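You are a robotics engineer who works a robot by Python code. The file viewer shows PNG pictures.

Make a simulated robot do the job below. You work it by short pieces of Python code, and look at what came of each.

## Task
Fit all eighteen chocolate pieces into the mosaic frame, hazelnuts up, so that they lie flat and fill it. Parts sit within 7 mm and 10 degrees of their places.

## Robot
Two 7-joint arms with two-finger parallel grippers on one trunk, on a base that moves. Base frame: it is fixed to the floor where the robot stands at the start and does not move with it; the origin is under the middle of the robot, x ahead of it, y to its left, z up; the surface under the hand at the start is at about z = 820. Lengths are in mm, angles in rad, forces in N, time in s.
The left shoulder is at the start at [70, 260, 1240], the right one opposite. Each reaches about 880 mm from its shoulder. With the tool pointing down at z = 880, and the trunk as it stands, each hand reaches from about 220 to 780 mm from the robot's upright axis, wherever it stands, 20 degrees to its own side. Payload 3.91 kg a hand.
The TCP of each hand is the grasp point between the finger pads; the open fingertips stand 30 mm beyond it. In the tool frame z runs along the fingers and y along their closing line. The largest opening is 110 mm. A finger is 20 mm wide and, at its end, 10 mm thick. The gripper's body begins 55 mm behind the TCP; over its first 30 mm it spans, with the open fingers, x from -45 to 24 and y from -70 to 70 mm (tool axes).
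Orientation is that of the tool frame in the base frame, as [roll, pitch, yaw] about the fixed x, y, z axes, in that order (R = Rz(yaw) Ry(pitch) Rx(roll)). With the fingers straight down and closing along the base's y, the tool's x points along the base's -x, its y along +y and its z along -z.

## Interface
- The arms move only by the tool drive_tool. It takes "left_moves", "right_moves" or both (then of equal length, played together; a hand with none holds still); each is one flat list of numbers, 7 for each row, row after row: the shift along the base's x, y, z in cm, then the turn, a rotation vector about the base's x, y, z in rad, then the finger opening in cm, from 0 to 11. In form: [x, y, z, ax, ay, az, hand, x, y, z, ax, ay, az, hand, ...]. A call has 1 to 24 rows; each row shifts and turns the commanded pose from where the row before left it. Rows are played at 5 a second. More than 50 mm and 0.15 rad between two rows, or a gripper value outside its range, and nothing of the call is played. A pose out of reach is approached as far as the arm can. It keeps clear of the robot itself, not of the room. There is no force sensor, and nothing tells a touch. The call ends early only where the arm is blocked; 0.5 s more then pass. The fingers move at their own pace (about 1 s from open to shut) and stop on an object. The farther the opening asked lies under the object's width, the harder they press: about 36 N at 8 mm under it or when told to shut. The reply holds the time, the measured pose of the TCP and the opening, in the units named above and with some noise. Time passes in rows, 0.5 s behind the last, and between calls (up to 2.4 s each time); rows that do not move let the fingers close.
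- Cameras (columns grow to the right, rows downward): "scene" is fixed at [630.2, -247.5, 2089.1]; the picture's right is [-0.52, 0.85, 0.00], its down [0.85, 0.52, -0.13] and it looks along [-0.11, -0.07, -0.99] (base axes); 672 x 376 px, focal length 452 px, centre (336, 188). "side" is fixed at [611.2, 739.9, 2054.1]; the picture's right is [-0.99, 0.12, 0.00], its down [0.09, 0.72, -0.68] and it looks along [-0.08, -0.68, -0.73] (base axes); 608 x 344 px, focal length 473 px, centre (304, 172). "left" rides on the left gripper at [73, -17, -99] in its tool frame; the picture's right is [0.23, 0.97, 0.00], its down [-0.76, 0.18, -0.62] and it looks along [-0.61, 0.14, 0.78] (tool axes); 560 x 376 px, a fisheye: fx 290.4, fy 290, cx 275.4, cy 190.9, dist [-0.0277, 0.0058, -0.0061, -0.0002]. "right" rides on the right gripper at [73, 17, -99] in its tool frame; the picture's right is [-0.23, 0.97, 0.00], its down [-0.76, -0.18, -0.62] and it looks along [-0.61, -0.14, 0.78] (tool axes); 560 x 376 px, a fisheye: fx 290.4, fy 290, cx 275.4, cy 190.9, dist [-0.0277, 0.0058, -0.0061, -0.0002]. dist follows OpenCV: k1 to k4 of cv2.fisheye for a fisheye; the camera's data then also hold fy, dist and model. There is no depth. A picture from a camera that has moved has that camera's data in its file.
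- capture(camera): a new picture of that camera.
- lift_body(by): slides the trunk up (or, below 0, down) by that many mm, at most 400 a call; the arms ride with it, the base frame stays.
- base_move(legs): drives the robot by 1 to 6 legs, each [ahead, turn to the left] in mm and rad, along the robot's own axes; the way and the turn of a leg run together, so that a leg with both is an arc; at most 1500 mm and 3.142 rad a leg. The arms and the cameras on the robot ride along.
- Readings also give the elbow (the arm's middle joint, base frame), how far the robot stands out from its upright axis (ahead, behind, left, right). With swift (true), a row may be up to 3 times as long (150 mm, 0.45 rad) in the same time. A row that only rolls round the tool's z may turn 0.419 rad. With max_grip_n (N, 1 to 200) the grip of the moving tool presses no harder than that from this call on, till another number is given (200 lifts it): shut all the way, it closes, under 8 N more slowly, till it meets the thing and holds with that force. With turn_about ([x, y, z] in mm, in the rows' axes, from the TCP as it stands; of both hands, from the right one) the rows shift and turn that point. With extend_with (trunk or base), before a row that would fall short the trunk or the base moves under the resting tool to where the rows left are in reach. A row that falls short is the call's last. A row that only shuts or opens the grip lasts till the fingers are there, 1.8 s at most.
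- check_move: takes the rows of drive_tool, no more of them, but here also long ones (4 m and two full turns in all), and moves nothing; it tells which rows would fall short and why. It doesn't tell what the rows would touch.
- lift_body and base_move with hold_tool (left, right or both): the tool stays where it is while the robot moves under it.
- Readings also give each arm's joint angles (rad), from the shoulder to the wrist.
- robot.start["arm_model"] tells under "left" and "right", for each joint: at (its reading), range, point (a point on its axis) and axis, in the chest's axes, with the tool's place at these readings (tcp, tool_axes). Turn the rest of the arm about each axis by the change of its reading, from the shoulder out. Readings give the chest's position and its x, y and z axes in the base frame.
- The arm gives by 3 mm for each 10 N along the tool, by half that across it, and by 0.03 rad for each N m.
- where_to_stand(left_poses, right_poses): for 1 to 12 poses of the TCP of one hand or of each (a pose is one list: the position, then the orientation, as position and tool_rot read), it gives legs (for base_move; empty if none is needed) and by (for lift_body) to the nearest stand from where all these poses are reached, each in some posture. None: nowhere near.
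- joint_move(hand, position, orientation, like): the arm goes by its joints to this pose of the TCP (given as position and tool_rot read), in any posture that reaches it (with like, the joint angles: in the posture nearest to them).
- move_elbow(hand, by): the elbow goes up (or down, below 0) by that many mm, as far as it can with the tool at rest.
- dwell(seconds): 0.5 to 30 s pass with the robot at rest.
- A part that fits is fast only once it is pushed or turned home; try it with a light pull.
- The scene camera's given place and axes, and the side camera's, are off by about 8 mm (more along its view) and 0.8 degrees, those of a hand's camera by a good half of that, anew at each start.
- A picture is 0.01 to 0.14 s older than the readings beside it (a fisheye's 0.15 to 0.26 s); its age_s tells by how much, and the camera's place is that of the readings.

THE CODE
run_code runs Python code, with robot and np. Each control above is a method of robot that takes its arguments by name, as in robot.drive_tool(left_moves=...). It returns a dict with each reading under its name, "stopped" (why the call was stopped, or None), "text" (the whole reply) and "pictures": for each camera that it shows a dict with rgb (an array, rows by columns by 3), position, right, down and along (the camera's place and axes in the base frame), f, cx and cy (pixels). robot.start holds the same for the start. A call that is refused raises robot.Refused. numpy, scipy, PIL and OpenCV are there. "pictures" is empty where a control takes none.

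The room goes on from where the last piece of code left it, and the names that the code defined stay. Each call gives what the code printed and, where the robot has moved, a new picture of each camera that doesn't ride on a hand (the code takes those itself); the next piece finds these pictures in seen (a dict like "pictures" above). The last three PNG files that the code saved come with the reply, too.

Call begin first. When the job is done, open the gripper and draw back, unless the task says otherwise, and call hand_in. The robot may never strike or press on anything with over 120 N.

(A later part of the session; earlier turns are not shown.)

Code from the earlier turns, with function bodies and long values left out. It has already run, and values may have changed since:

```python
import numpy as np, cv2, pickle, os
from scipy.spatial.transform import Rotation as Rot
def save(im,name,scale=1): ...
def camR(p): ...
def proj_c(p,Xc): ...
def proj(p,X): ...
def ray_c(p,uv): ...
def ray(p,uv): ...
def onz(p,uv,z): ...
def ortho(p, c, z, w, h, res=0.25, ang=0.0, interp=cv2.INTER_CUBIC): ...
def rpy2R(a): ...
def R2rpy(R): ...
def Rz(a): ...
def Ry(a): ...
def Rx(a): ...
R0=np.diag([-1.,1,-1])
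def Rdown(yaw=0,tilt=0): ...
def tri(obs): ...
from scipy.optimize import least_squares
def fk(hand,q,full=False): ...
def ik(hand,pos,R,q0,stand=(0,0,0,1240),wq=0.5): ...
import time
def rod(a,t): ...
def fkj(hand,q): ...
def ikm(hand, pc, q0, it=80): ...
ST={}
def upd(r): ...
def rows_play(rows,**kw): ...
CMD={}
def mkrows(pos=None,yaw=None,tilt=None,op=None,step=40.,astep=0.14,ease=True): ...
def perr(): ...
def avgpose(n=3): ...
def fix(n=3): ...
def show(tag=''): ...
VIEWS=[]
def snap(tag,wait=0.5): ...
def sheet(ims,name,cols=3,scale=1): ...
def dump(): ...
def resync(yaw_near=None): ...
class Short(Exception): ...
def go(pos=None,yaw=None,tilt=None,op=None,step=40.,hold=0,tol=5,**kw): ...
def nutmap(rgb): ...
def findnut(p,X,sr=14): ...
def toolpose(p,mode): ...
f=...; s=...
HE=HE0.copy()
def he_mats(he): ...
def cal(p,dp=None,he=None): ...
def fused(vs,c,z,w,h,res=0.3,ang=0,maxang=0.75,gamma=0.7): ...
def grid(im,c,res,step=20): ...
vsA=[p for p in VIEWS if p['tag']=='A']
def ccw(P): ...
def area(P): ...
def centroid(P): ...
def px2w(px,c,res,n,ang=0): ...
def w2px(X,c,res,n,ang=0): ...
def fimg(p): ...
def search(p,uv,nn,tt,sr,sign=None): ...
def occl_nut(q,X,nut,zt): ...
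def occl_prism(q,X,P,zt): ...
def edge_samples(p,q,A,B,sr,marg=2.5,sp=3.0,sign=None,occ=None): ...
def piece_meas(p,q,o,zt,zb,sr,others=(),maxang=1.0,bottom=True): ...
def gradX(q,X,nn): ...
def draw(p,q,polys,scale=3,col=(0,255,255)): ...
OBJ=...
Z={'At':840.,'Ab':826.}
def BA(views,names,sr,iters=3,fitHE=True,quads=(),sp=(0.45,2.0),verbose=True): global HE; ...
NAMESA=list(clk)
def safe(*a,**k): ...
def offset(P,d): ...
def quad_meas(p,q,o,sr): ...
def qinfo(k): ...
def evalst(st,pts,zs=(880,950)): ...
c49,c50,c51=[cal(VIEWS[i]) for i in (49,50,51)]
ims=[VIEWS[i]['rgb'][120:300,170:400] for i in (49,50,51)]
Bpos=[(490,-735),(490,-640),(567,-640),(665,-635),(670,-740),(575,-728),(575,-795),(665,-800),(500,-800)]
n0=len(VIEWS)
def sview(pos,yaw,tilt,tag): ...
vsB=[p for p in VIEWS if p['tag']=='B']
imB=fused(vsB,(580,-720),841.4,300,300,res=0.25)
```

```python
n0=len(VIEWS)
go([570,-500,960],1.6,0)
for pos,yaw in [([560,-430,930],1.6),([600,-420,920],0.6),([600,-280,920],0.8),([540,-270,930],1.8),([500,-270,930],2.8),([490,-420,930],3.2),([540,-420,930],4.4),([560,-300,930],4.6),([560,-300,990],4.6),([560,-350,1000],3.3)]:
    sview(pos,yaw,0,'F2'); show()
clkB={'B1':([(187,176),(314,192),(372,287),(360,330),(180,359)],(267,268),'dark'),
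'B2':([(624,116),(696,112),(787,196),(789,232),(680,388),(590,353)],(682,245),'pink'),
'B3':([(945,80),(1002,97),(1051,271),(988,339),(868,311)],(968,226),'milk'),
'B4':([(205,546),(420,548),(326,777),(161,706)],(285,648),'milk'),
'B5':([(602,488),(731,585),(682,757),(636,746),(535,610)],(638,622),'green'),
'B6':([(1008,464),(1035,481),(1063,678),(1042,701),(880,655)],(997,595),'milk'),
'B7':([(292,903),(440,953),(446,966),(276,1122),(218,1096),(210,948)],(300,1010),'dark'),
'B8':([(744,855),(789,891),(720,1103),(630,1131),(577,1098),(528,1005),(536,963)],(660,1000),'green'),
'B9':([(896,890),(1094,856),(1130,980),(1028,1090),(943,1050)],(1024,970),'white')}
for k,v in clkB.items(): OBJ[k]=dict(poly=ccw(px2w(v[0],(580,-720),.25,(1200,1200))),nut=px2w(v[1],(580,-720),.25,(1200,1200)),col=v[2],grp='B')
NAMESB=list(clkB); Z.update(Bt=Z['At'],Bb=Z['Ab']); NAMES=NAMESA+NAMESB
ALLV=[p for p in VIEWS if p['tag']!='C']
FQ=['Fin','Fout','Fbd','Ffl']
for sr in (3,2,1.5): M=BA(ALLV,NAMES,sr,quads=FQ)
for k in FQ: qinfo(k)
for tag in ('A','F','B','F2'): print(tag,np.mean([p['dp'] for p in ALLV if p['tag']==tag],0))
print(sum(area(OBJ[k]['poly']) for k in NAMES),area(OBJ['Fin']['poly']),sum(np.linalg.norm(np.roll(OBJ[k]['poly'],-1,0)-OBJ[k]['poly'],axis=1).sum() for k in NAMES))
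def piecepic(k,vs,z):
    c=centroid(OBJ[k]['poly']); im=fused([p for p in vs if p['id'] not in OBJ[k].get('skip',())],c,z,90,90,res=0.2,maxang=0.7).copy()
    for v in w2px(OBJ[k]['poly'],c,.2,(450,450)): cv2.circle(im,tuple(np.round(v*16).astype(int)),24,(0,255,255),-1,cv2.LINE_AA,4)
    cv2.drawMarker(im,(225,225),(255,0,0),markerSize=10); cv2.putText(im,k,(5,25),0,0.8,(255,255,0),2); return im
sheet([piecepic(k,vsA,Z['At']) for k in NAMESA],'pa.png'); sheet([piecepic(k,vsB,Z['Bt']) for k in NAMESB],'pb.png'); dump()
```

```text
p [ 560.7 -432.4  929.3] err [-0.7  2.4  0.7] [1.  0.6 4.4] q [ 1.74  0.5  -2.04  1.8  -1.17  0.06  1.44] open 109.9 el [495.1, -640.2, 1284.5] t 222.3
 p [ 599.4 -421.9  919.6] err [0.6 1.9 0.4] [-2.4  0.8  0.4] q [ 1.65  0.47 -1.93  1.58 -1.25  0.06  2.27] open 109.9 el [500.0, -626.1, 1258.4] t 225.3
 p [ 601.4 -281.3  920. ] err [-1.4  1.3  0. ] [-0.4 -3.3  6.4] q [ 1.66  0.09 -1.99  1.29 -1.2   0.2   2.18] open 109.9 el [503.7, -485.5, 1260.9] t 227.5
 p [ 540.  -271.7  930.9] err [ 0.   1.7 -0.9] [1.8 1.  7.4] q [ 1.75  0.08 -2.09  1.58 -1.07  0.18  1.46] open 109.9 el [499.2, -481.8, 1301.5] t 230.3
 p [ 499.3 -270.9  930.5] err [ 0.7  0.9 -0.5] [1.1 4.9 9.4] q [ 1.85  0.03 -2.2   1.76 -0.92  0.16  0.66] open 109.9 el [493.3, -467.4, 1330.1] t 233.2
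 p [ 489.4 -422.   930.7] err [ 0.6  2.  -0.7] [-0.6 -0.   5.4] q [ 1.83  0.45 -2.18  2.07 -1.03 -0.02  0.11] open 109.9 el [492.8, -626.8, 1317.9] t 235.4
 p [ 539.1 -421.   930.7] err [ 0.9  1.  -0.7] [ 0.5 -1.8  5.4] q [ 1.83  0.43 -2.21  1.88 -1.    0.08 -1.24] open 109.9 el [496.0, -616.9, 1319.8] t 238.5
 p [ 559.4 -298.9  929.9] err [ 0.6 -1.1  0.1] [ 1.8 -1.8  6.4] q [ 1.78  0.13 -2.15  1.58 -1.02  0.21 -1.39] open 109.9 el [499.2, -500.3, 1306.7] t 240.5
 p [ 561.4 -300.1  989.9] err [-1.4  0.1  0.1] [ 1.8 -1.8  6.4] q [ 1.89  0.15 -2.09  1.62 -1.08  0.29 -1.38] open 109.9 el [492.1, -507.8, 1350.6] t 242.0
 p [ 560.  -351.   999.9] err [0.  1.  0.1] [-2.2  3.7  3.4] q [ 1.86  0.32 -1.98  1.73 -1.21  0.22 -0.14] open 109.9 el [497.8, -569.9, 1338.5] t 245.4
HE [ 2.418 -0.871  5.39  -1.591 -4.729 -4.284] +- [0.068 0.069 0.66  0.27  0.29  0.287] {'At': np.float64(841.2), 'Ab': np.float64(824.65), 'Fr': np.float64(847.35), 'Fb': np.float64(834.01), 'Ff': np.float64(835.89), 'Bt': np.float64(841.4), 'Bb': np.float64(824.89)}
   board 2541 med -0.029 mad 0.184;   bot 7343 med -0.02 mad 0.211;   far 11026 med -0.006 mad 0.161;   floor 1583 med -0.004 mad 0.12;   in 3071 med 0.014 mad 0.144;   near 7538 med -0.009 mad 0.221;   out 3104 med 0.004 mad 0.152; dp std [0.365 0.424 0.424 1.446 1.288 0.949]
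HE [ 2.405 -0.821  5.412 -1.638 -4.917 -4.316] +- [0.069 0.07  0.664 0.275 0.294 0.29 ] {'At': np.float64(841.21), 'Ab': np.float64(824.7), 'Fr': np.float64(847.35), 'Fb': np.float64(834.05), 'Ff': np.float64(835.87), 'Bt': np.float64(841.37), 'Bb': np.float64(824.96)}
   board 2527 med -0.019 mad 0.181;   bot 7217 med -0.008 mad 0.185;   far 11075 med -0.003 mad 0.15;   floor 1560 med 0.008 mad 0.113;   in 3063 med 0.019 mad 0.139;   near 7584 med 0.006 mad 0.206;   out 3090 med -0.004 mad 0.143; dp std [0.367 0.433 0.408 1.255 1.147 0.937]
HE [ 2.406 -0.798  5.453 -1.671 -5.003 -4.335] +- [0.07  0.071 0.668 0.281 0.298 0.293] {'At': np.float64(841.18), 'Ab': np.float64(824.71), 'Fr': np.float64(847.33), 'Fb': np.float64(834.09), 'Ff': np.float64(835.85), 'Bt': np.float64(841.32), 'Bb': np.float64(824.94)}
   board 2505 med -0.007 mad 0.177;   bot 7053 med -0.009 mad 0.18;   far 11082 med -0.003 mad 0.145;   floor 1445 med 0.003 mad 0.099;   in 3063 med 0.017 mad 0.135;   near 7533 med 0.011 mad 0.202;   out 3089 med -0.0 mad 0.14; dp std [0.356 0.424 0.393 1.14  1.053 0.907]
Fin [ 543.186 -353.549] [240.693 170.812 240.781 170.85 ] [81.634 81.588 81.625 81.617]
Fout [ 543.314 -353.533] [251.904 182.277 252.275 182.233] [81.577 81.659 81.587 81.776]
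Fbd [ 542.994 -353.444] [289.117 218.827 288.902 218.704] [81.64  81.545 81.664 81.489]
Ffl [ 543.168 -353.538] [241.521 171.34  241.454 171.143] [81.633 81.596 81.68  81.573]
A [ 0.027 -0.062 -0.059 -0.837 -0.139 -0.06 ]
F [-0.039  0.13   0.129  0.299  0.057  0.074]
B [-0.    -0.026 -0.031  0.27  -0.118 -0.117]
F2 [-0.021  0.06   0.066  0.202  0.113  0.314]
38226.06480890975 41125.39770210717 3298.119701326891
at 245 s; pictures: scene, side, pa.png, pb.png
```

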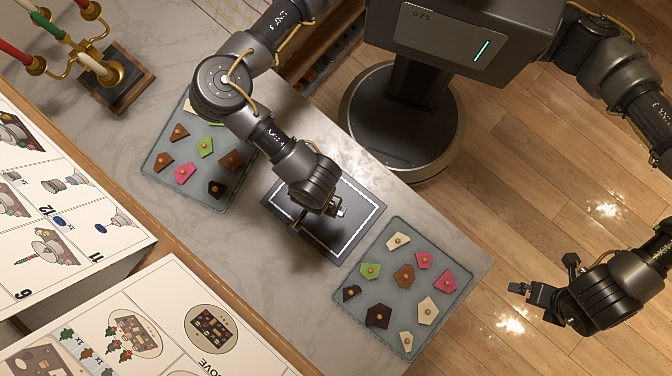

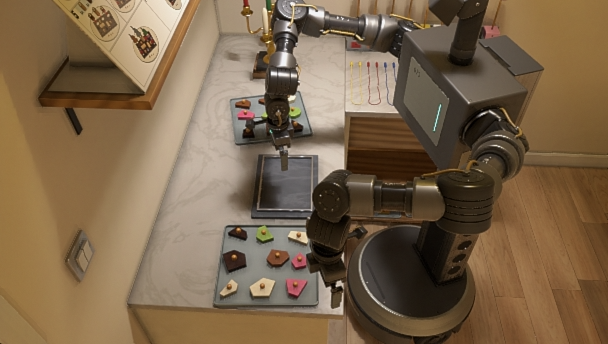

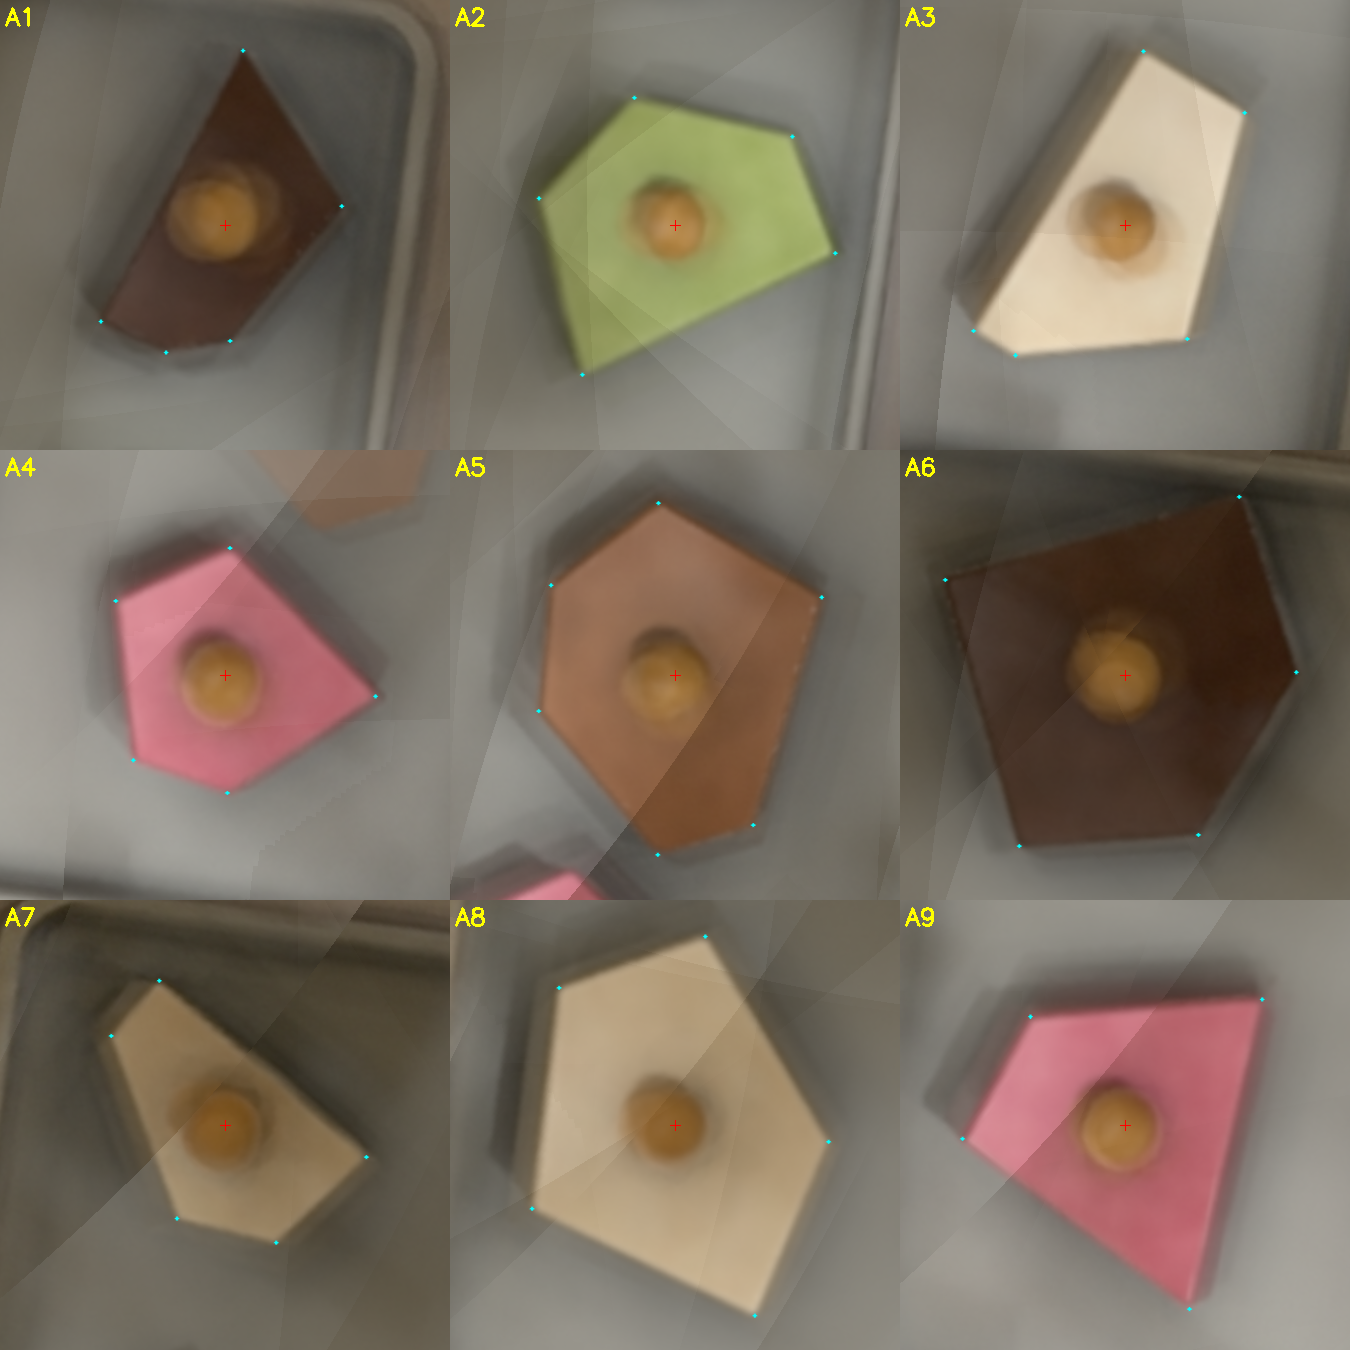

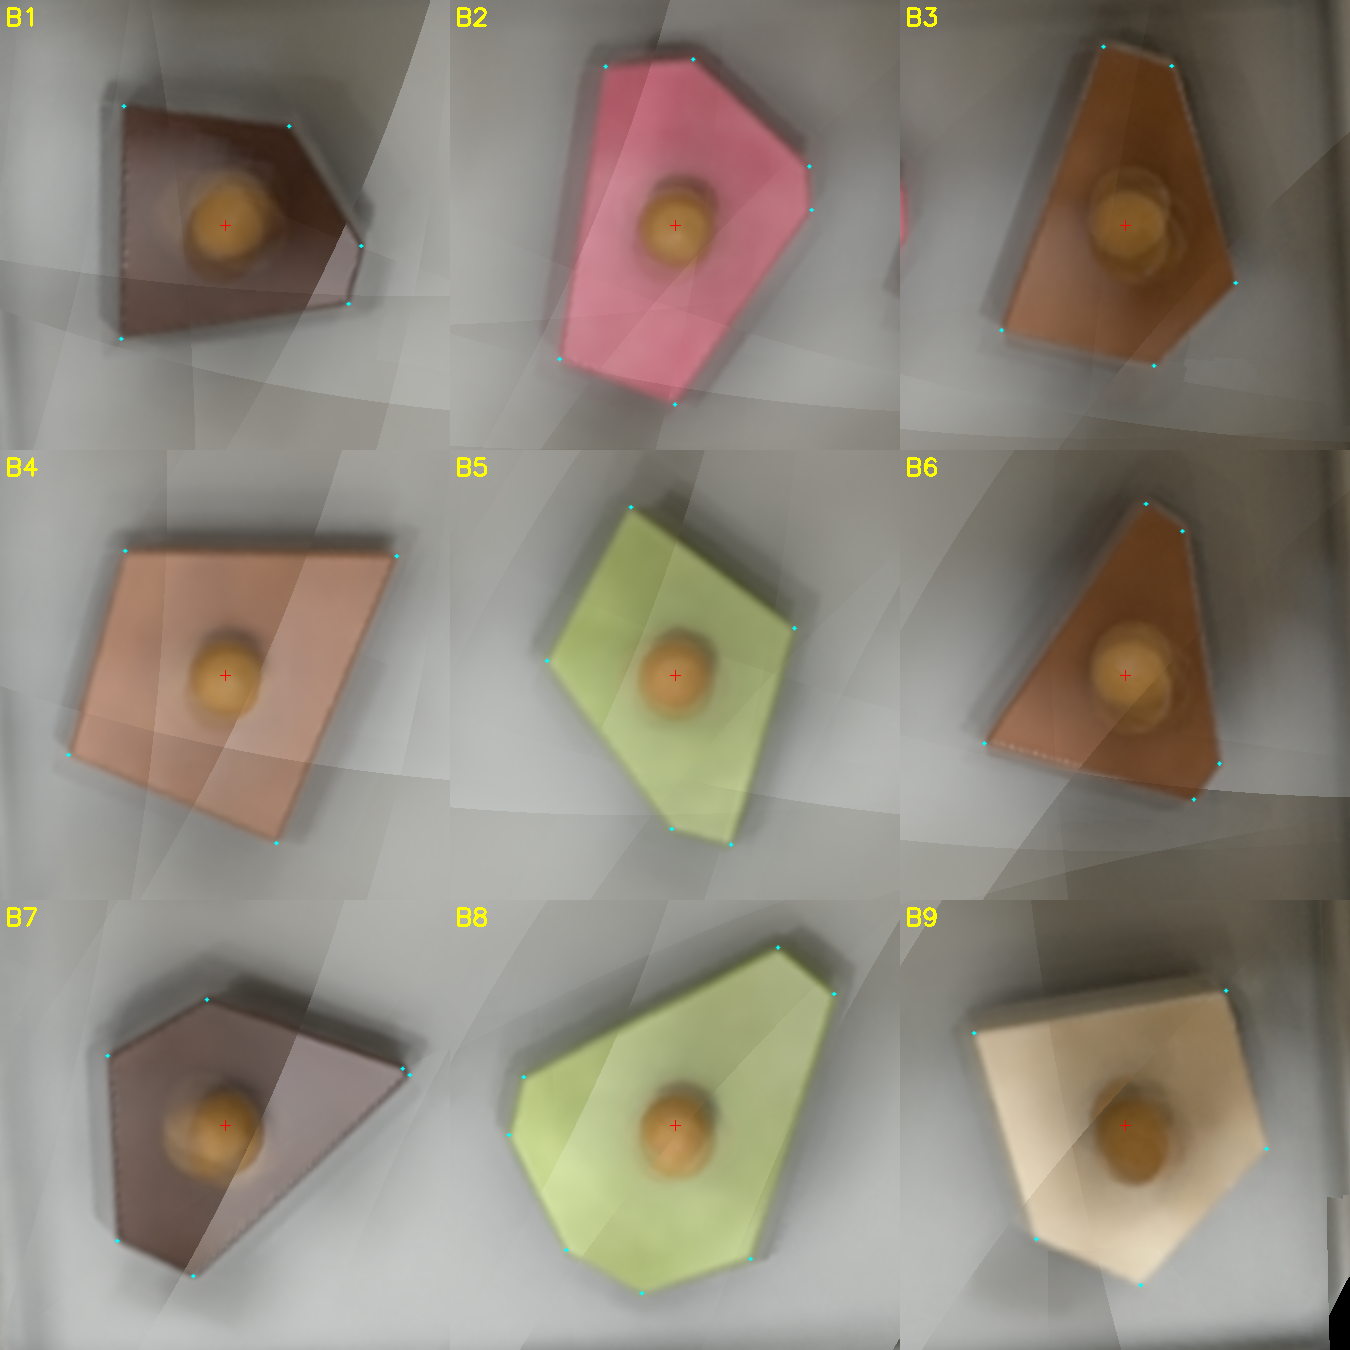

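```python
P=OBJ['B7']['poly']; L=np.linalg.norm(np.roll(P,-1,0)-P,axis=1); i=L.argmin()
if L[i]<4:
    P=P.copy(); P[i]=(P[i]+P[(i+1)%len(P)])/2; OBJ['B7']['poly']=np.delete(P,(i+1)%len(P),0)
for sr in (1.5,1.5): M=BA(ALLV,NAMES,sr,quads=FQ,verbose=False)
SH={}
for k in NAMES:
    c=centroid(OBJ[k]['poly']); OBJ[k]['nut']=c; SH[k]=OBJ[k]['poly']-c
def r2(a): return np.array([[np.cos(a),-np.sin(a)],[np.sin(a),np.cos(a)]])
def xf(P,pose): return P@r2(pose[2]).T+pose[:2]
def edges(P):
    E=np.roll(P,-1,0)-P; L=np.linalg.norm(E,axis=1); return E/L[:,None],L
def sep(P,Q):
    best=-1e9
    for A,B in ((P,Q),(Q,P)):
        E,_=edges(A); N=np.c_[E[:,1],-E[:,0]]; best=max(best,((B@N.T).min(0)-(A*N).sum(1)).max())
    return best
CELL={k:offset(SH[k],0.78) for k in NAMES}
for k in NAMES:
    E,L=edges(CELL[k]); an=180-np.degrees(np.arccos((E*np.roll(E,1,0)).sum(1))); print(k,OBJ[k]['col'],' '.join('<%.1f> %.1f'%(a,l) for a,l in zip(an,L)))
W,Hh=240.,170.
def onb(a,b,tol=2.5): return any(abs(s*a[d]-w)<tol and abs(s*b[d]-w)<tol for d,w in ((0,W/2),(1,Hh/2)) for s in(1,-1))
def okplace(Q,placed,tol=2.0):
    if (np.abs(Q)>np.array([W/2,Hh/2])+tol).any(): return False
    return all(sep(Q,R)>-tol for R in placed.values())
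sols=[]; best=[0,None]; cnt=[0]
def dfs(poses):
    cnt[0]+=1
    if len(poses)>best[0]: best[0]=len(poses); best[1]=dict(poses)
    if len(poses)==18: sols.append(dict(poses)); return
    pl={k:xf(CELL[k],v) for k,v in poses.items()}
    ed=[(k,Q[i],Q[(i+1)%len(Q)]) for k,Q in pl.items() for i in range(len(Q))]
    op=[(a,b) for k,a,b in ed if np.linalg.norm(a-b)>22 and not onb(a,b) and not any(k2!=k and np.linalg.norm(a-d)<4 and np.linalg.norm(b-c)<4 for k2,c,d in ed)]
    bc=None
    for a,b in op:
        l=np.linalg.norm(b-a); cs=[]
        for k in NAMES:
            if k in poses: continue
            E,L=edges(CELL[k])
            for i in np.where(np.abs(L-l)<1.5)[0]:
                th=np.arctan2(*(a-b)[::-1])-np.arctan2(*E[i][::-1]); m=(CELL[k][i]+CELL[k][(i+1)%len(L)])/2
                ps=np.r_[(a+b)/2-r2(th)@m,th]
                if okplace(xf(CELL[k],ps),pl): cs.append((k,ps))
        if bc is None or len(cs)<len(bc): bc=cs
        if not bc: return
    for k,ps in bc or []: dfs({**poses,k:ps})
t0=time.time()
for k in NAMES:
    E,L=edges(CELL[k]); an=180-np.degrees(np.arccos((E*np.roll(E,1,0)).sum(1)))
    for i in np.where(np.abs(an-90)<1.5)[0]:
        for cor,th0 in (((-W/2,-Hh/2),0),((W/2,-Hh/2),np.pi/2)):
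            th=th0-np.arctan2(*E[i][::-1])+np.radians(90-an[i])/2; n=len(sols); best[0]=0
            dfs({k:np.r_[np.array(cor)-r2(th)@CELL[k][i],th]}); print(k,i,round(an[i],1),cor,best[0],len(sols)-n)
print(time.time()-t0,cnt)
```

```text
A1 dark <88.6> 15.4 <143.6> 13.6 <139.8> 35.9 <107.9> 38.8 <60.1> 63.2
A2 green <122.6> 37.7 <78.2> 57.8 <95.4> 26.0 <124.0> 33.4 <119.7> 28.6
A3 white <89.0> 10.8 <144.2> 35.3 <109.7> 47.8 <107.0> 25.0 <90.1> 67.0
A4 pink <108.6> 33.1 <115.4> 20.8 <127.7> 36.7 <78.6> 43.1 <109.6> 26.3
A5 milk <133.1> 25.9 <134.7> 38.2 <112.4> 20.9 <123.9> 48.6 <103.3> 38.8 <112.6> 27.9
A6 dark <90.2> 56.7 <101.9> 36.9 <124.6> 38.7 <130.9> 38.0 <92.3> 62.6
A7 white <119.1> 39.7 <123.4> 21.3 <122.9> 26.1 <83.9> 56.0 <90.7> 15.8
A8 white <116.3> 45.5 <108.7> 50.8 <87.3> 39.0 <126.0> 48.9 <101.7> 32.1
A9 pink <123.3> 29.1 <97.8> 58.6 <66.3> 65.9 <72.5> 48.0
B1 dark <80.6> 47.5 <111.1> 12.7 <136.6> 28.6 <128.0> 34.6 <83.7> 48.3
B2 pink <102.5> 26.0 <103.6> 48.4 <142.2> 9.3 <135.4> 32.3 <132.6> 18.5 <103.7> 60.5
B3 milk <83.2> 32.6 <121.6> 24.2 <118.8> 46.1 <122.3> 15.3 <94.1> 61.9
B4 milk <97.5> 46.7 <89.7> 64.2 <68.4> 56.1 <104.4> 43.6
B5 green <114.7> 42.7 <140.9> 13.2 <92.0> 46.3 <110.2> 42.1 <82.2> 36.4
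B6 milk <71.0> 45.0 <109.9> 9.7 <136.0> 47.6 <135.8> 10.2 <87.3> 59.7
B7 dark <116.6> 38.0 <117.9> 17.8 <112.2> 61.6 <62.3> 45.3 <131.1> 23.5
B8 green <131.4> 12.6 <139.1> 26.2 <146.3> 18.0 <132.7> 23.6 <124.9> 56.6 <111.8> 15.6 <113.7> 57.9
B9 white <130.6> 23.7 <108.9> 38.1 <123.0> 33.8 <94.7> 52.7 <82.7> 44.3
A1 0 88.6 (-120.0, -85.0) 2 0
A1 0 88.6 (120.0, -85.0) 2 0
A3 0 89.0 (-120.0, -85.0) 1 0
A3 0 89.0 (120.0, -85.0) 1 0
A3 4 90.1 (-120.0, -85.0) 12 0
A3 4 90.1 (120.0, -85.0) 5 0
A6 0 90.2 (-120.0, -85.0) 2 0
A6 0 90.2 (120.0, -85.0) 6 0
A7 4 90.7 (-120.0, -85.0) 5 0
A7 4 90.7 (120.0, -85.0) 5 0
B4 1 89.7 (-120.0, -85.0) 6 0
B4 1 89.7 (120.0, -85.0) 11 0
0.40021586418151855 [79]
at 245 s; pictures: none, as the robot has not moved
```

```python
COL={'dark':(80,45,35),'green':(160,195,90),'white':(240,225,190),'pink':(230,100,130),'milk':(165,100,60)}
def plotsol(poses,shp=None,sc=3.0):
    shp=shp or SH; im=np.full((int(190*sc),int(260*sc),3),110,np.uint8); T=lambda P:np.round((np.array(P)*[1,-1]+[130,95])*sc*16).astype(np.int32)
    cv2.polylines(im,[T([(-120.4,-85.4),(120.4,-85.4),(120.4,85.4),(-120.4,85.4)])],True,(255,255,255),1,cv2.LINE_AA,4)
    for k,v in poses.items(): cv2.fillPoly(im,[T(xf(shp[k],v))],COL[OBJ[k]['col']],cv2.LINE_AA,4)
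    for k,v in poses.items(): cv2.putText(im,k,tuple(int(t) for t in T(v[:2])//16-[12,-6]),0,0.6,(0,90,255),2)
    return im
ims=[]
for k,i,cor,th0 in (('A3',4,(-W/2,-Hh/2),0),('B4',1,(W/2,-Hh/2),np.pi/2),('A6',0,(W/2,-Hh/2),np.pi/2),('A7',4,(W/2,-Hh/2),np.pi/2)):
    E,L=edges(CELL[k]); th=th0-np.arctan2(*E[i][::-1]); best[0]=0
    dfs({k:np.r_[np.array(cor)-r2(th)@CELL[k][i],th]}); ims.append(plotsol(best[1]))
sheet(ims,'s.png',2)
```

```text
at 245 s; pictures: s.png
```

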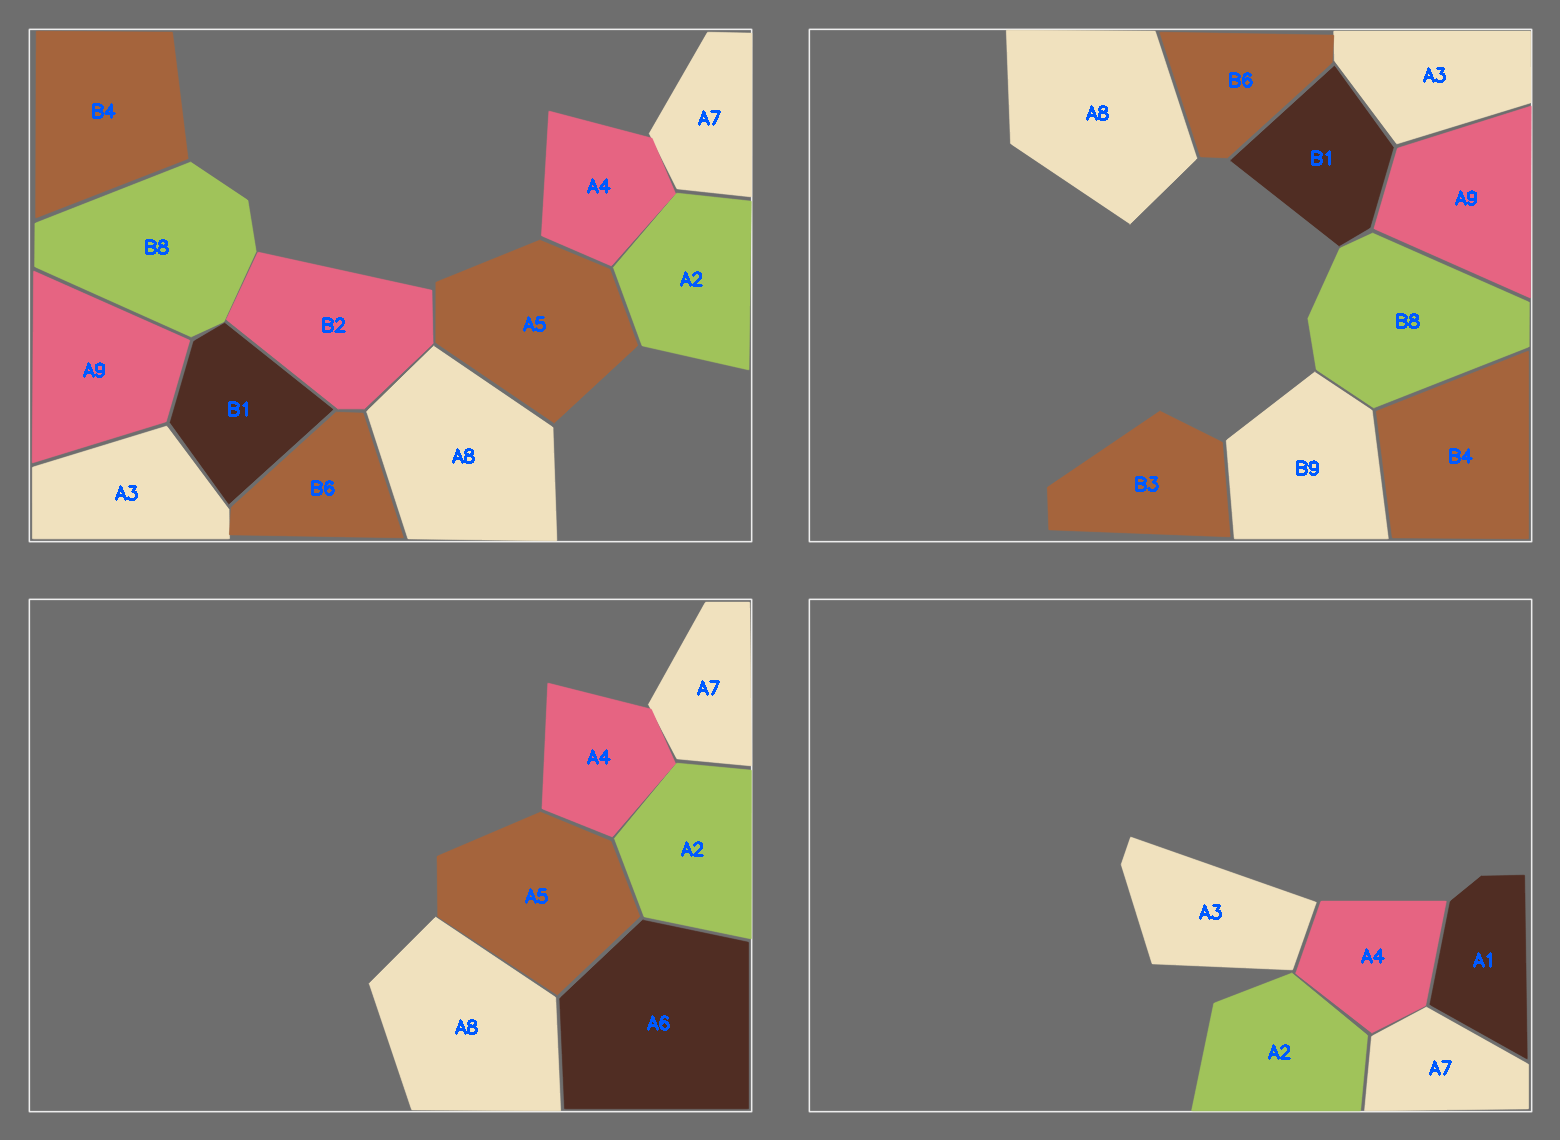

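```python
import inspect
def dfs2(poses,ltol=2.6):
    if len(poses)==18: sols.append(dict(poses)); return
    pl={k:xf(CELL[k],v) for k,v in poses.items()}
    ed=[(k,Q[i],Q[(i+1)%len(Q)]) for k,Q in pl.items() for i in range(len(Q))]
    op=[(a,b) for k,a,b in ed if np.linalg.norm(a-b)>22 and not onb(a,b,4) and not any(k2!=k and np.linalg.norm(a-d)<6 and np.linalg.norm(b-c)<6 for k2,c,d in ed)]
    bc=None
    for a,b in op:
        l=np.linalg.norm(b-a); cs=[]
        for k in NAMES:
            if k in poses: continue
            E,L=edges(CELL[k])
            for i in np.where(np.abs(L-l)<ltol)[0]:
                th=np.arctan2(*(a-b)[::-1])-np.arctan2(*E[i][::-1]); m=(CELL[k][i]+CELL[k][(i+1)%len(L)])/2
                ps=np.r_[(a+b)/2-r2(th)@m,th]
                if okplace(xf(CELL[k],ps),pl,3.5): cs.append((k,ps))
        if bc is None or len(cs)<len(bc): bc=cs
        if not bc: return
    for k,ps in bc or []: dfs2({**poses,k:ps})
sols=[]
for k in NAMES:
    E,L=edges(CELL[k]); an=180-np.degrees(np.arccos((E*np.roll(E,1,0)).sum(1)))
    for i in np.where(np.abs(an-90)<1.5)[0]:
        for cor,th0 in (((-W/2,-Hh/2),0),((W/2,-Hh/2),np.pi/2)):
            th=th0-np.arctan2(*E[i][::-1]); n=len(sols)
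            dfs2({k:np.r_[np.array(cor)-r2(th)@CELL[k][i],th]}); print(k,i,cor,len(sols)-n)
sol=sols[0]
def pairs(sol):
    pl={k:xf(CELL[k],v) for k,v in sol.items()}; PR=[];WL=[]
    ed=[(k,i,Q[i],Q[(i+1)%len(Q)]) for k,Q in pl.items() for i in range(len(Q))]
    for k,i,a,b in ed:
        w=[(d,s) for d,w in ((0,W/2),(1,Hh/2)) for s in(1,-1) if abs(s*a[d]-w)<4 and abs(s*b[d]-w)<4]
        m=[(k2,j) for k2,j,c,d in ed if k2!=k and np.linalg.norm(a-d)<6 and np.linalg.norm(b-c)<6]
        if w: WL.append((k,i)+w[0])
        elif m: PR.append((k,i)+m[0])
        else: print('unmatched',k,i,np.linalg.norm(a-b))
    return PR,WL
PR,WL=pairs(sol); HW=np.array([120.38,85.42])
def gaps(sol):
    pl={k:xf(SH[k],v) for k,v in sol.items()}; g=[];gw=[]
    for k,i,k2,j in PR:
        Q=pl[k2]; e=Q[(j+1)%len(Q)]-Q[j]; e/=np.linalg.norm(e); n=np.array([e[1],-e[0]]); A=pl[k]
        g.append([n@(A[i]-Q[j]),n@(A[(i+1)%len(A)]-Q[j])])
    for k,i,d,s in WL:
        A=pl[k]; gw.append([HW[d]-s*A[i][d],HW[d]-s*A[(i+1)%len(A)][d]])
    return np.array(g),np.array(gw)
def f(x):
    g,gw=gaps({k:x[3*n:3*n+3] for n,k in enumerate(NAMES)}); return np.r_[(g-x[-2]).ravel()*0.7,(gw-x[-1]).ravel()]
s=least_squares(f,np.r_[np.concatenate([sol[k] for k in NAMES]),1.5,1.2]); SOL={k:s.x[3*n:3*n+3] for n,k in enumerate(NAMES)}
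g,gw=gaps(SOL); print('gap',s.x[-2:],g.std(),g.min(),gw.std(),gw.min())
for pr_,gg in zip(PR,g):
    if np.abs(gg-s.x[-2]).max()>0.3: print(pr_,gg)
for w_,gg in zip(WL,gw): print(w_,gg)
save(plotsol(SOL,sc=5),'sol.png')
```

```text
A1 0 (-120.0, -85.0) 0
A1 0 (120.0, -85.0) 0
A3 0 (-120.0, -85.0) 0
A3 0 (120.0, -85.0) 0
A3 4 (-120.0, -85.0) 0
A3 4 (120.0, -85.0) 0
A6 0 (-120.0, -85.0) 0
A6 0 (120.0, -85.0) 0
A7 4 (-120.0, -85.0) 0
A7 4 (120.0, -85.0) 0
B4 1 (-120.0, -85.0) 0
B4 1 (120.0, -85.0) 0
Traceback (most recent call last):
  File "code29", line 28, in <module>
    sol=sols[0]
        ~~~~^^^
IndexError: list index out of range
at 245 s; pictures: none, as the robot has not moved
```

```python
def cands(poses,ltol=2.6,otol=3.5):
    pl={k:xf(CELL[k],v) for k,v in poses.items()}
    ed=[(k,Q[i],Q[(i+1)%len(Q)]) for k,Q in pl.items() for i in range(len(Q))]
    op=[(a,b) for k,a,b in ed if not onb(a,b,4) and not any(k2!=k and np.linalg.norm(a-d)<6 and np.linalg.norm(b-c)<6 for k2,c,d in ed)]
    cs=[]
    for a,b in op:
        l=np.linalg.norm(b-a)
        if l<20: continue
        for k in NAMES:
            if k in poses: continue
            E,L=edges(CELL[k])
            for i in np.where(np.abs(L-l)<ltol)[0]:
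                th=np.arctan2(*(a-b)[::-1])-np.arctan2(*E[i][::-1]); m=(CELL[k][i]+CELL[k][(i+1)%len(L)])/2
                ps=np.r_[(a+b)/2-r2(th)@m,th]; Q=xf(CELL[k],ps)
                if okplace(Q,pl,otol):
                    sc=sum(L[j] for j in range(len(Q)) if onb(Q[j],Q[(j+1)%len(Q)],3) or any(np.linalg.norm(Q[j]-d)<3 and np.linalg.norm(Q[(j+1)%len(Q)]-c)<3 for c,d in op))
                    cs.append((sc/L.sum(),k,ps))
    return sorted(cs,key=lambda t:-t[0])
k,i,cor,th0='A3',4,(-W/2,-Hh/2),0
E,L=edges(CELL[k]); th=th0-np.arctan2(*E[i][::-1]); best[0]=0
dfs({k:np.r_[np.array(cor)-r2(th)@CELL[k][i],th]}); sol=dict(best[1])
while True:
    cs=cands(sol)
    if not cs: break
    print([(round(c[0],2),c[1]) for c in cs[:5]]); sol[cs[0][1]]=cs[0][2]
print([k for k in NAMES if k not in sol]); save(plotsol(sol,sc=5),'sol.png')
```

```text
[(np.float64(1.0), 'A6'), (np.float64(1.0), 'A6'), (np.float64(1.0), 'A6'), (np.float64(0.83), 'A1'), (np.float64(0.63), 'B9')]
[(np.float64(0.83), 'A1'), (np.float64(0.63), 'B9'), (np.float64(0.63), 'B9'), (np.float64(0.44), 'B5'), (np.float64(0.44), 'B5')]
[(np.float64(0.63), 'B9'), (np.float64(0.63), 'B9'), (np.float64(0.51), 'B5'), (np.float64(0.51), 'B5'), (np.float64(0.43), 'B7')]
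[(np.float64(0.63), 'B7'), (np.float64(0.63), 'B7'), (np.float64(0.61), 'B3'), (np.float64(0.51), 'B5'), (np.float64(0.51), 'B5')]
[(np.float64(0.74), 'B3'), (np.float64(0.74), 'B3'), (np.float64(0.74), 'B5'), (np.float64(0.51), 'B5')]
[(np.float64(1.0), 'B5'), (np.float64(1.0), 'B5'), (np.float64(0.77), 'B5')]
[]
at 245 s; pictures: sol.png
```

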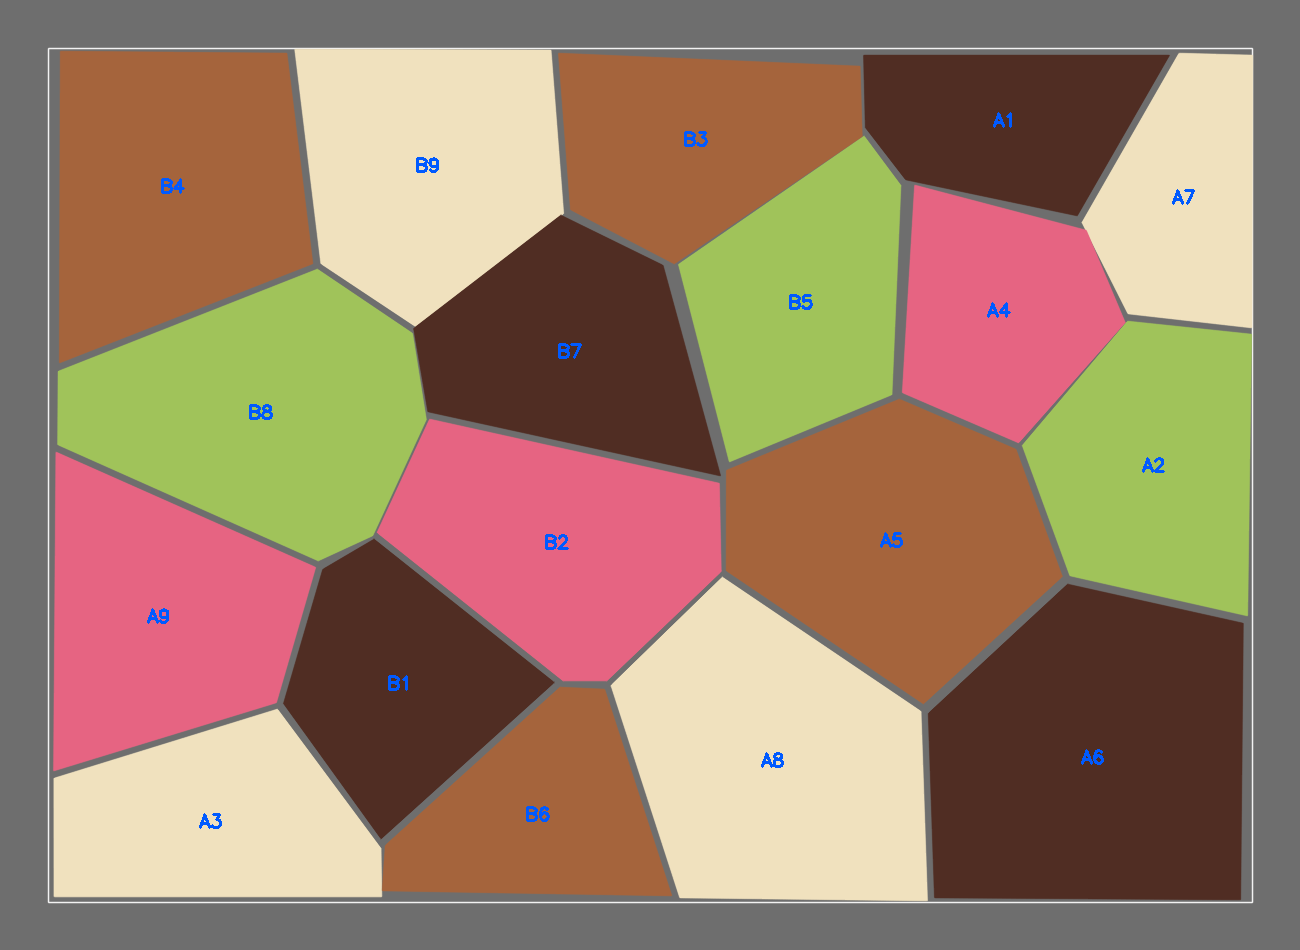

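```python
def pairs(sol):
    pl={k:xf(CELL[k],v) for k,v in sol.items()}; PR=[];WL=[]
    ed=[(k,i,Q[i],Q[(i+1)%len(Q)]) for k,Q in pl.items() for i in range(len(Q))]
    for k,i,a,b in ed:
        w=[(d,s) for d,w in ((0,W/2),(1,Hh/2)) for s in(1,-1) if abs(s*a[d]-w)<4 and abs(s*b[d]-w)<4]
        m=[(k2,j) for k2,j,c,d in ed if k2!=k and np.linalg.norm(a-d)<6 and np.linalg.norm(b-c)<6]
        if w: WL.append((k,i)+w[0])
        elif m: PR.append((k,i)+m[0])
        else: print('unmatched',k,i,np.linalg.norm(a-b))
    return PR,WL
PR,WL=pairs(sol); HW=np.array([120.38,85.42])
def gaps(sol):
    pl={k:xf(SH[k],v) for k,v in sol.items()}; g=[];gw=[]
    for k,i,k2,j in PR:
        Q=pl[k2]; e=Q[(j+1)%len(Q)]-Q[j]; e/=np.linalg.norm(e); n=np.array([e[1],-e[0]]); A=pl[k]
        g.append([n@(A[i]-Q[j]),n@(A[(i+1)%len(A)]-Q[j])])
    for k,i,d,s in WL:
        A=pl[k]; gw.append([HW[d]-s*A[i][d],HW[d]-s*A[(i+1)%len(A)][d]])
    return np.array(g),np.array(gw)
def f(x):
    g,gw=gaps({k:x[3*n:3*n+3] for n,k in enumerate(NAMES)}); return np.r_[(g-x[-2]).ravel()*0.7,(gw-x[-1]).ravel()]
s=least_squares(f,np.r_[np.concatenate([sol[k] for k in NAMES]),1.5,1.2]); SOL={k:s.x[3*n:3*n+3] for n,k in enumerate(NAMES)}
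g,gw=gaps(SOL); print('gap',s.x[-2:],g.std(),g.min(),gw.std(),gw.min())
for pr_,gg in zip(PR,g):
    if np.abs(gg-s.x[-2]).max()>0.35: print(pr_,gg)
for w_,gg in zip(WL,gw): print(w_,gg)
save(plotsol(SOL,sc=5),'sol.png')
pickle.dump(dict(SH=SH,SOL=SOL,HE=HE,Z=Z,poly={k:OBJ[k]['poly'] for k in OBJ}),open('model.pkl','wb'))
```

```text
gap [1.75  0.828] 0.24233884301899186 1.2425209613348482 0.2517004601901281 0.2745004454083926
('A3', 0, 'B6', 3) [1.283 1.919]
('B1', 1, 'B8', 0) [1.355 2.621]
('B1', 4, 'B6', 2) [2.189 1.947]
('B6', 2, 'B1', 4) [1.946 2.191]
('B6', 3, 'A3', 0) [1.915 1.32 ]
('B8', 0, 'B1', 1) [2.628 1.351]
('B8', 2, 'B7', 1) [2.157 1.883]
('A5', 0, 'A4', 4) [1.958 1.392]
('A5', 1, 'B5', 4) [2.116 1.904]
('A5', 4, 'A6', 2) [2.024 2.155]
('A5', 5, 'A2', 4) [1.383 1.492]
('A2', 4, 'A5', 5) [1.493 1.381]
('A7', 1, 'A4', 1) [1.243 1.786]
('A4', 1, 'A7', 1) [1.785 1.256]
('A4', 4, 'A5', 0) [1.378 1.942]
('A6', 2, 'A5', 4) [2.154 2.023]
('A1', 0, 'B3', 3) [1.915 1.366]
('B9', 2, 'B3', 0) [2.005 1.283]
('B7', 1, 'B8', 2) [1.883 2.147]
('B3', 0, 'B9', 2) [1.301 1.993]
('B3', 3, 'A1', 0) [1.366 1.906]
('B5', 4, 'A5', 1) [1.911 2.111]
('A3', 3, 0, -1) [0.726 0.749]
('A3', 4, 1, -1) [0.615 0.615]
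('A9', 2, 0, -1) [0.845 0.74 ]
('B6', 4, 1, -1) [1.16  1.127]
('B8', 5, 0, -1) [0.919 0.92 ]
('B4', 0, 1, 1) [1.011 0.96 ]
('B4', 1, 0, -1) [0.697 0.933]
('A8', 1, 1, -1) [0.446 0.594]
('A2', 1, 0, 1) [0.662 0.595]
('A7', 3, 0, 1) [0.661 0.648]
('A7', 4, 1, 1) [0.65  0.464]
('A6', 0, 0, 1) [1.149 1.157]
('A6', 4, 1, -1) [0.973 1.197]
('A1', 4, 1, 1) [1.031 1.049]
('B9', 3, 1, 1) [0.275 0.627]
('B3', 4, 1, 1) [1.365 0.952]
at 245 s; pictures: sol.png
```

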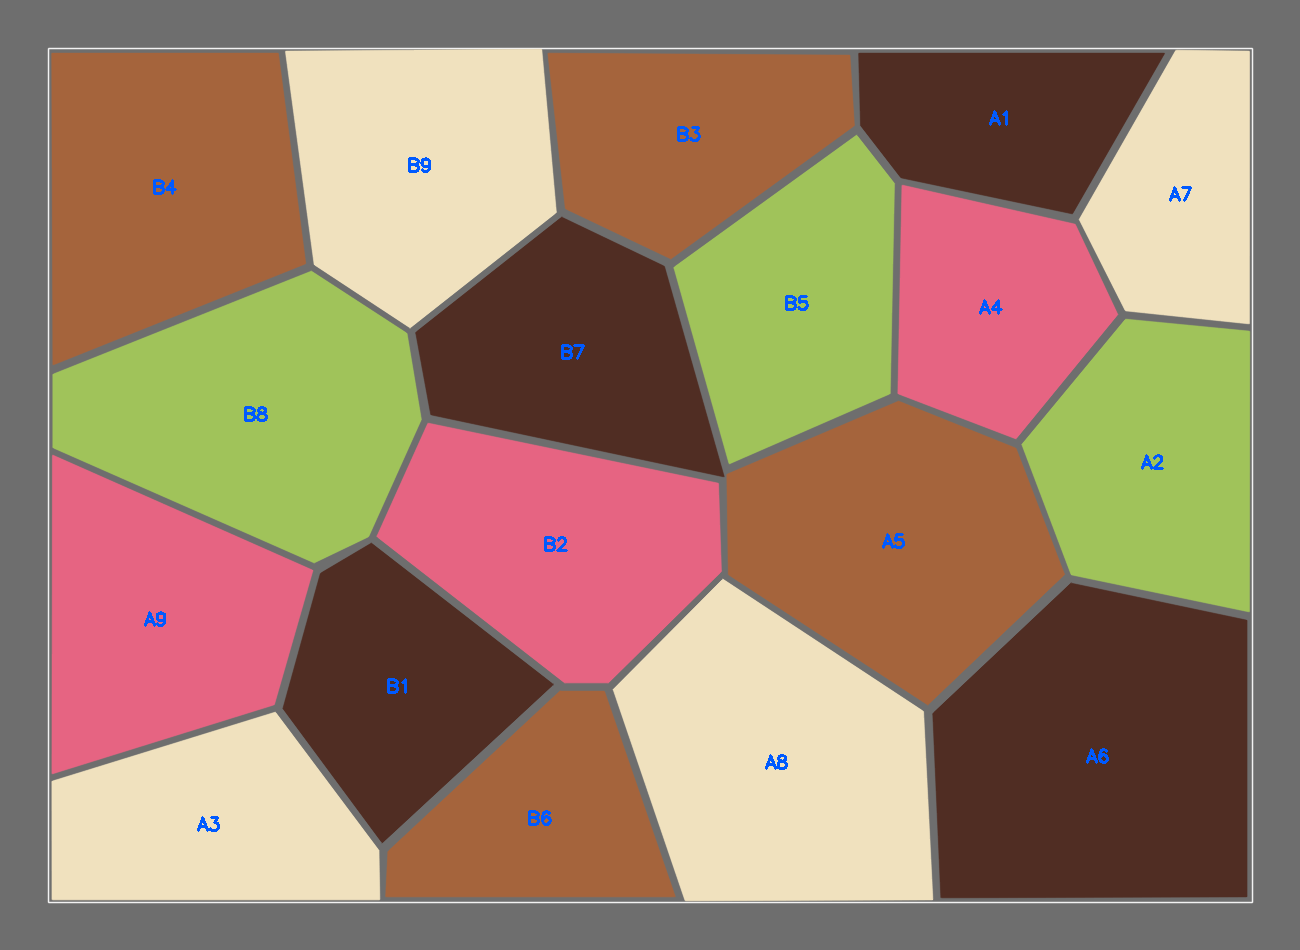

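```python
ik_={k:n for n,k in enumerate(NAMES)}
def f(x):
    g,gw=gaps({k:x[3*n:3*n+3] for n,k in enumerate(NAMES)}); d=x[54:]
    wl=np.array([min(1,edges(SH[a])[1][i]/30) for a,i,b,j in PR])[:,None]
    return np.r_[((g-np.array([d[ik_[a]]+d[ik_[b]] for a,i,b,j in PR])[:,None])*0.7*wl).ravel(),(gw-np.array([d[ik_[w[0]]] for w in WL])[:,None]).ravel(),0.7*(d-d.mean())]
s=least_squares(f,np.r_[np.concatenate([SOL[k] for k in NAMES]),np.full(18,.87)])
print({k:(round(s.x[54+n],2),OBJ[k]['col']) for n,k in enumerate(NAMES)},s.fun.std()); print(np.abs(np.array([s.x[3*n:3*n+3]-SOL[k] for n,k in enumerate(NAMES)])).max(0))
SOL={k:s.x[3*n:3*n+3] for n,k in enumerate(NAMES)}; DEL={k:s.x[54+n] for n,k in enumerate(NAMES)}
E_=[]
for p in VIEWS[:31]:
    t,R=cal(p)['tool']; E_.append(np.r_[t-p['cmd']['p'],Rot.from_matrix(R@Rdown(p['cmd']['yaw'],p['cmd']['tilt']).T).as_rotvec()*1000])
E_=np.array(E_); print('true-cmd',E_.mean(0),E_.std(0))
def localize(p,names=(),quads=('Fin','Fout','Fbd','Ffl'),srs=(3,1.5,1.2),sig=(1,1,1,3,3,3),skipq=False):
    # camera pose from fixed things
    p.setdefault('dp',np.zeros(6)); sig=np.array(sig,float)
    for sr in srs:
        q=cal(p); M=[]
        for k in names:
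            o=OBJ[k]; M+=piece_meas(p,q,o,Z[o['grp']+'t'],Z[o['grp']+'b'],sr,[OBJ[u] for u in names],bottom=o['grp']!='P')
        for k in quads: M+=OBJ[k]['meas'](p,q,OBJ[k],sr)
        X,uv,nn,g=[np.concatenate([r[a] for r in M]) for a in ('X','uv','nn','g')]
        kw=np.concatenate([np.full(len(r['g']),{'far':1,'near':0.4,'bot':0.2}.get(r['kind'],0.5)) for r in M])
        for it in range(4):
            q=cal(p); u0,G=gradX(q,X,nn); e=((u0-uv)*nn).sum(1); t,R=q['tool']
            J=np.c_[-G,-np.cross(X-t,G)/1000]; w=np.clip((g-4)/14,0,1)/(1+(e/(0.3*max(1,sr/1.2)))**2)/0.25*kw
            H=J.T@(J*w[:,None])+np.diag(1/sig**2); p['dp']=p['dp']-np.linalg.solve(H,J.T@(w*e)+p['dp']/sig**2)
    p['fit']=(len(e),np.median(np.abs(e)),np.sqrt(np.diag(np.linalg.inv(H))))
    return cal(p)
def tpose(q):
    t,R=q['tool']; Rr=R@R0.T; yaw=np.arctan2(-Rr[0,1],Rr[1,1]); yaw+=2*np.pi*np.round((CMD['yaw']-yaw)/(2*np.pi))
    return np.r_[t,yaw*1000,R[:2,2]*1000]
go([600,-420,905],1.0,0)
base=np.array([600,-420,905.])
for d,dy in [((0,0,0),0),((0,0,0),0),((0.3,0,0),0),((0.6,0,0),0),((1,0,0),0),((1,0.3,0),0),((1,0.6,0),0),((1,1,0),0),((0.5,0.5,0),0),((0,0,0),0),((0,0,0),0.005),((0,0,0),0.01),((0,0,0),0),((0,0,-5),0),((0,0,-10),0),((0,0,-20),0),((0,0,0),0)]:
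    go(base+d,1.0+dy); p=snap('T'); p['cmd']=None; q=localize(p); print(d,dy,(tpose(q)-np.r_[base+d,1000+dy*1000,0,0]).round(2),p['fit'][0],p['fit'][1].round(2),(ST['p']-base-d).round(1))
print(p['fit'])
```

```text
{'A1': (np.float64(1.02), 'dark'), 'A2': (np.float64(0.69), 'green'), 'A3': (np.float64(0.67), 'white'), 'A4': (np.float64(0.8), 'pink'), 'A5': (np.float64(0.85), 'milk'), 'A6': (np.float64(1.21), 'dark'), 'A7': (np.float64(0.62), 'white'), 'A8': (np.float64(0.69), 'white'), 'A9': (np.float64(0.77), 'pink'), 'B1': (np.float64(1.04), 'dark'), 'B2': (np.float64(0.76), 'pink'), 'B3': (np.float64(1.05), 'milk'), 'B4': (np.float64(0.95), 'milk'), 'B5': (np.float64(1.01), 'green'), 'B6': (np.float64(1.08), 'milk'), 'B7': (np.float64(0.95), 'dark'), 'B8': (np.float64(0.88), 'green'), 'B9': (np.float64(0.53), 'white')} 0.08524844806169182
[0.242 0.273 0.002]
true-cmd [ 0.077 -0.181 -0.201 -0.838 -0.319  0.582] [0.41  0.504 0.704 1.549 1.662 2.573]
(0, 0, 0) 0 [-0.65 -0.93  0.6  -5.24 -8.68 -1.44] 341 0.21 [-0.7 -1.1  1. ]
(0, 0, 0) 0 [-0.6  -0.89  0.66 -4.86 -8.63 -1.42] 341 0.21 [-0.6 -1.1  1. ]
(0.3, 0, 0) 0 [-0.24 -1.56  0.49 -5.   -8.71 -2.32] 339 0.2 [ 1.2 -0.7  2.1]
(0.6, 0, 0) 0 [-0.53 -1.57  0.51 -4.96 -8.64 -2.32] 339 0.2 [ 0.9 -0.7  2.1]
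(1, 0, 0) 0 [-0.4  -1.74  0.34 -5.   -8.52 -1.92] 335 0.22 [-0.3 -2.7  0.8]
(1, 0.3, 0) 0 [-0.43 -2.    0.32 -4.86 -8.52 -2.08] 337 0.21 [-0.3 -3.   0.8]
(1, 0.6, 0) 0 [-0.44 -2.33  0.33 -4.97 -8.51 -2.02] 335 0.22 [-0.3 -3.3  0.8]
(1, 1, 0) 0 [-0.44 -2.74  0.32 -4.96 -8.51 -1.88] 335 0.21 [-0.3 -3.7  0.8]
(0.5, 0.5, 0) 0 [ 0.06 -2.21  0.36 -4.98 -8.38 -2.  ] 337 0.21 [ 0.2 -3.2  0.8]
(0, 0, 0) 0 [-0.23 -2.17  1.24 -4.64 -7.73 -1.82] 338 0.24 [-0.2 -2.1  1.4]
(0, 0, 0) 0.005 [ 0.04 -2.13 -0.   -0.86 -8.69 -2.14] 336 0.24 [ 0.7 -1.3  1.3]
(0, 0, 0) 0.01 [ 0.2  -1.95  0.89 -6.11 -8.44 -2.73] 335 0.23 [-0.8 -1.8  1.3]
(0, 0, 0) 0 [-0.27 -1.55  0.7  -5.16 -8.17 -2.09] 338 0.22 [-1.3 -1.4  1.1]
(0, 0, -5) 0 [-0.89 -2.1   0.82 -5.12 -6.76 -2.55] 328 0.23 [ 0.2 -0.8  3.2]
(0, 0, -10) 0 [-0.82 -1.4   0.26 -5.11 -9.35 -1.86] 322 0.21 [ 0.3 -0.9  0.3]
(0, 0, -20) 0 [-1.37 -1.39  0.89 -4.77 -7.95 -2.08] 303 0.22 [-0.3 -1.8  1.9]
(0, 0, 0) 0 [-1.17 -2.04  1.32 -3.89 -6.14 -1.07] 339 0.24 [-1.4 -1.7  1.2]
(339, np.float64(0.24105245450861376), array([0.243, 0.162, 0.212, 1.751, 2.161, 0.999]))
at 266 s; pictures: scene, side
```

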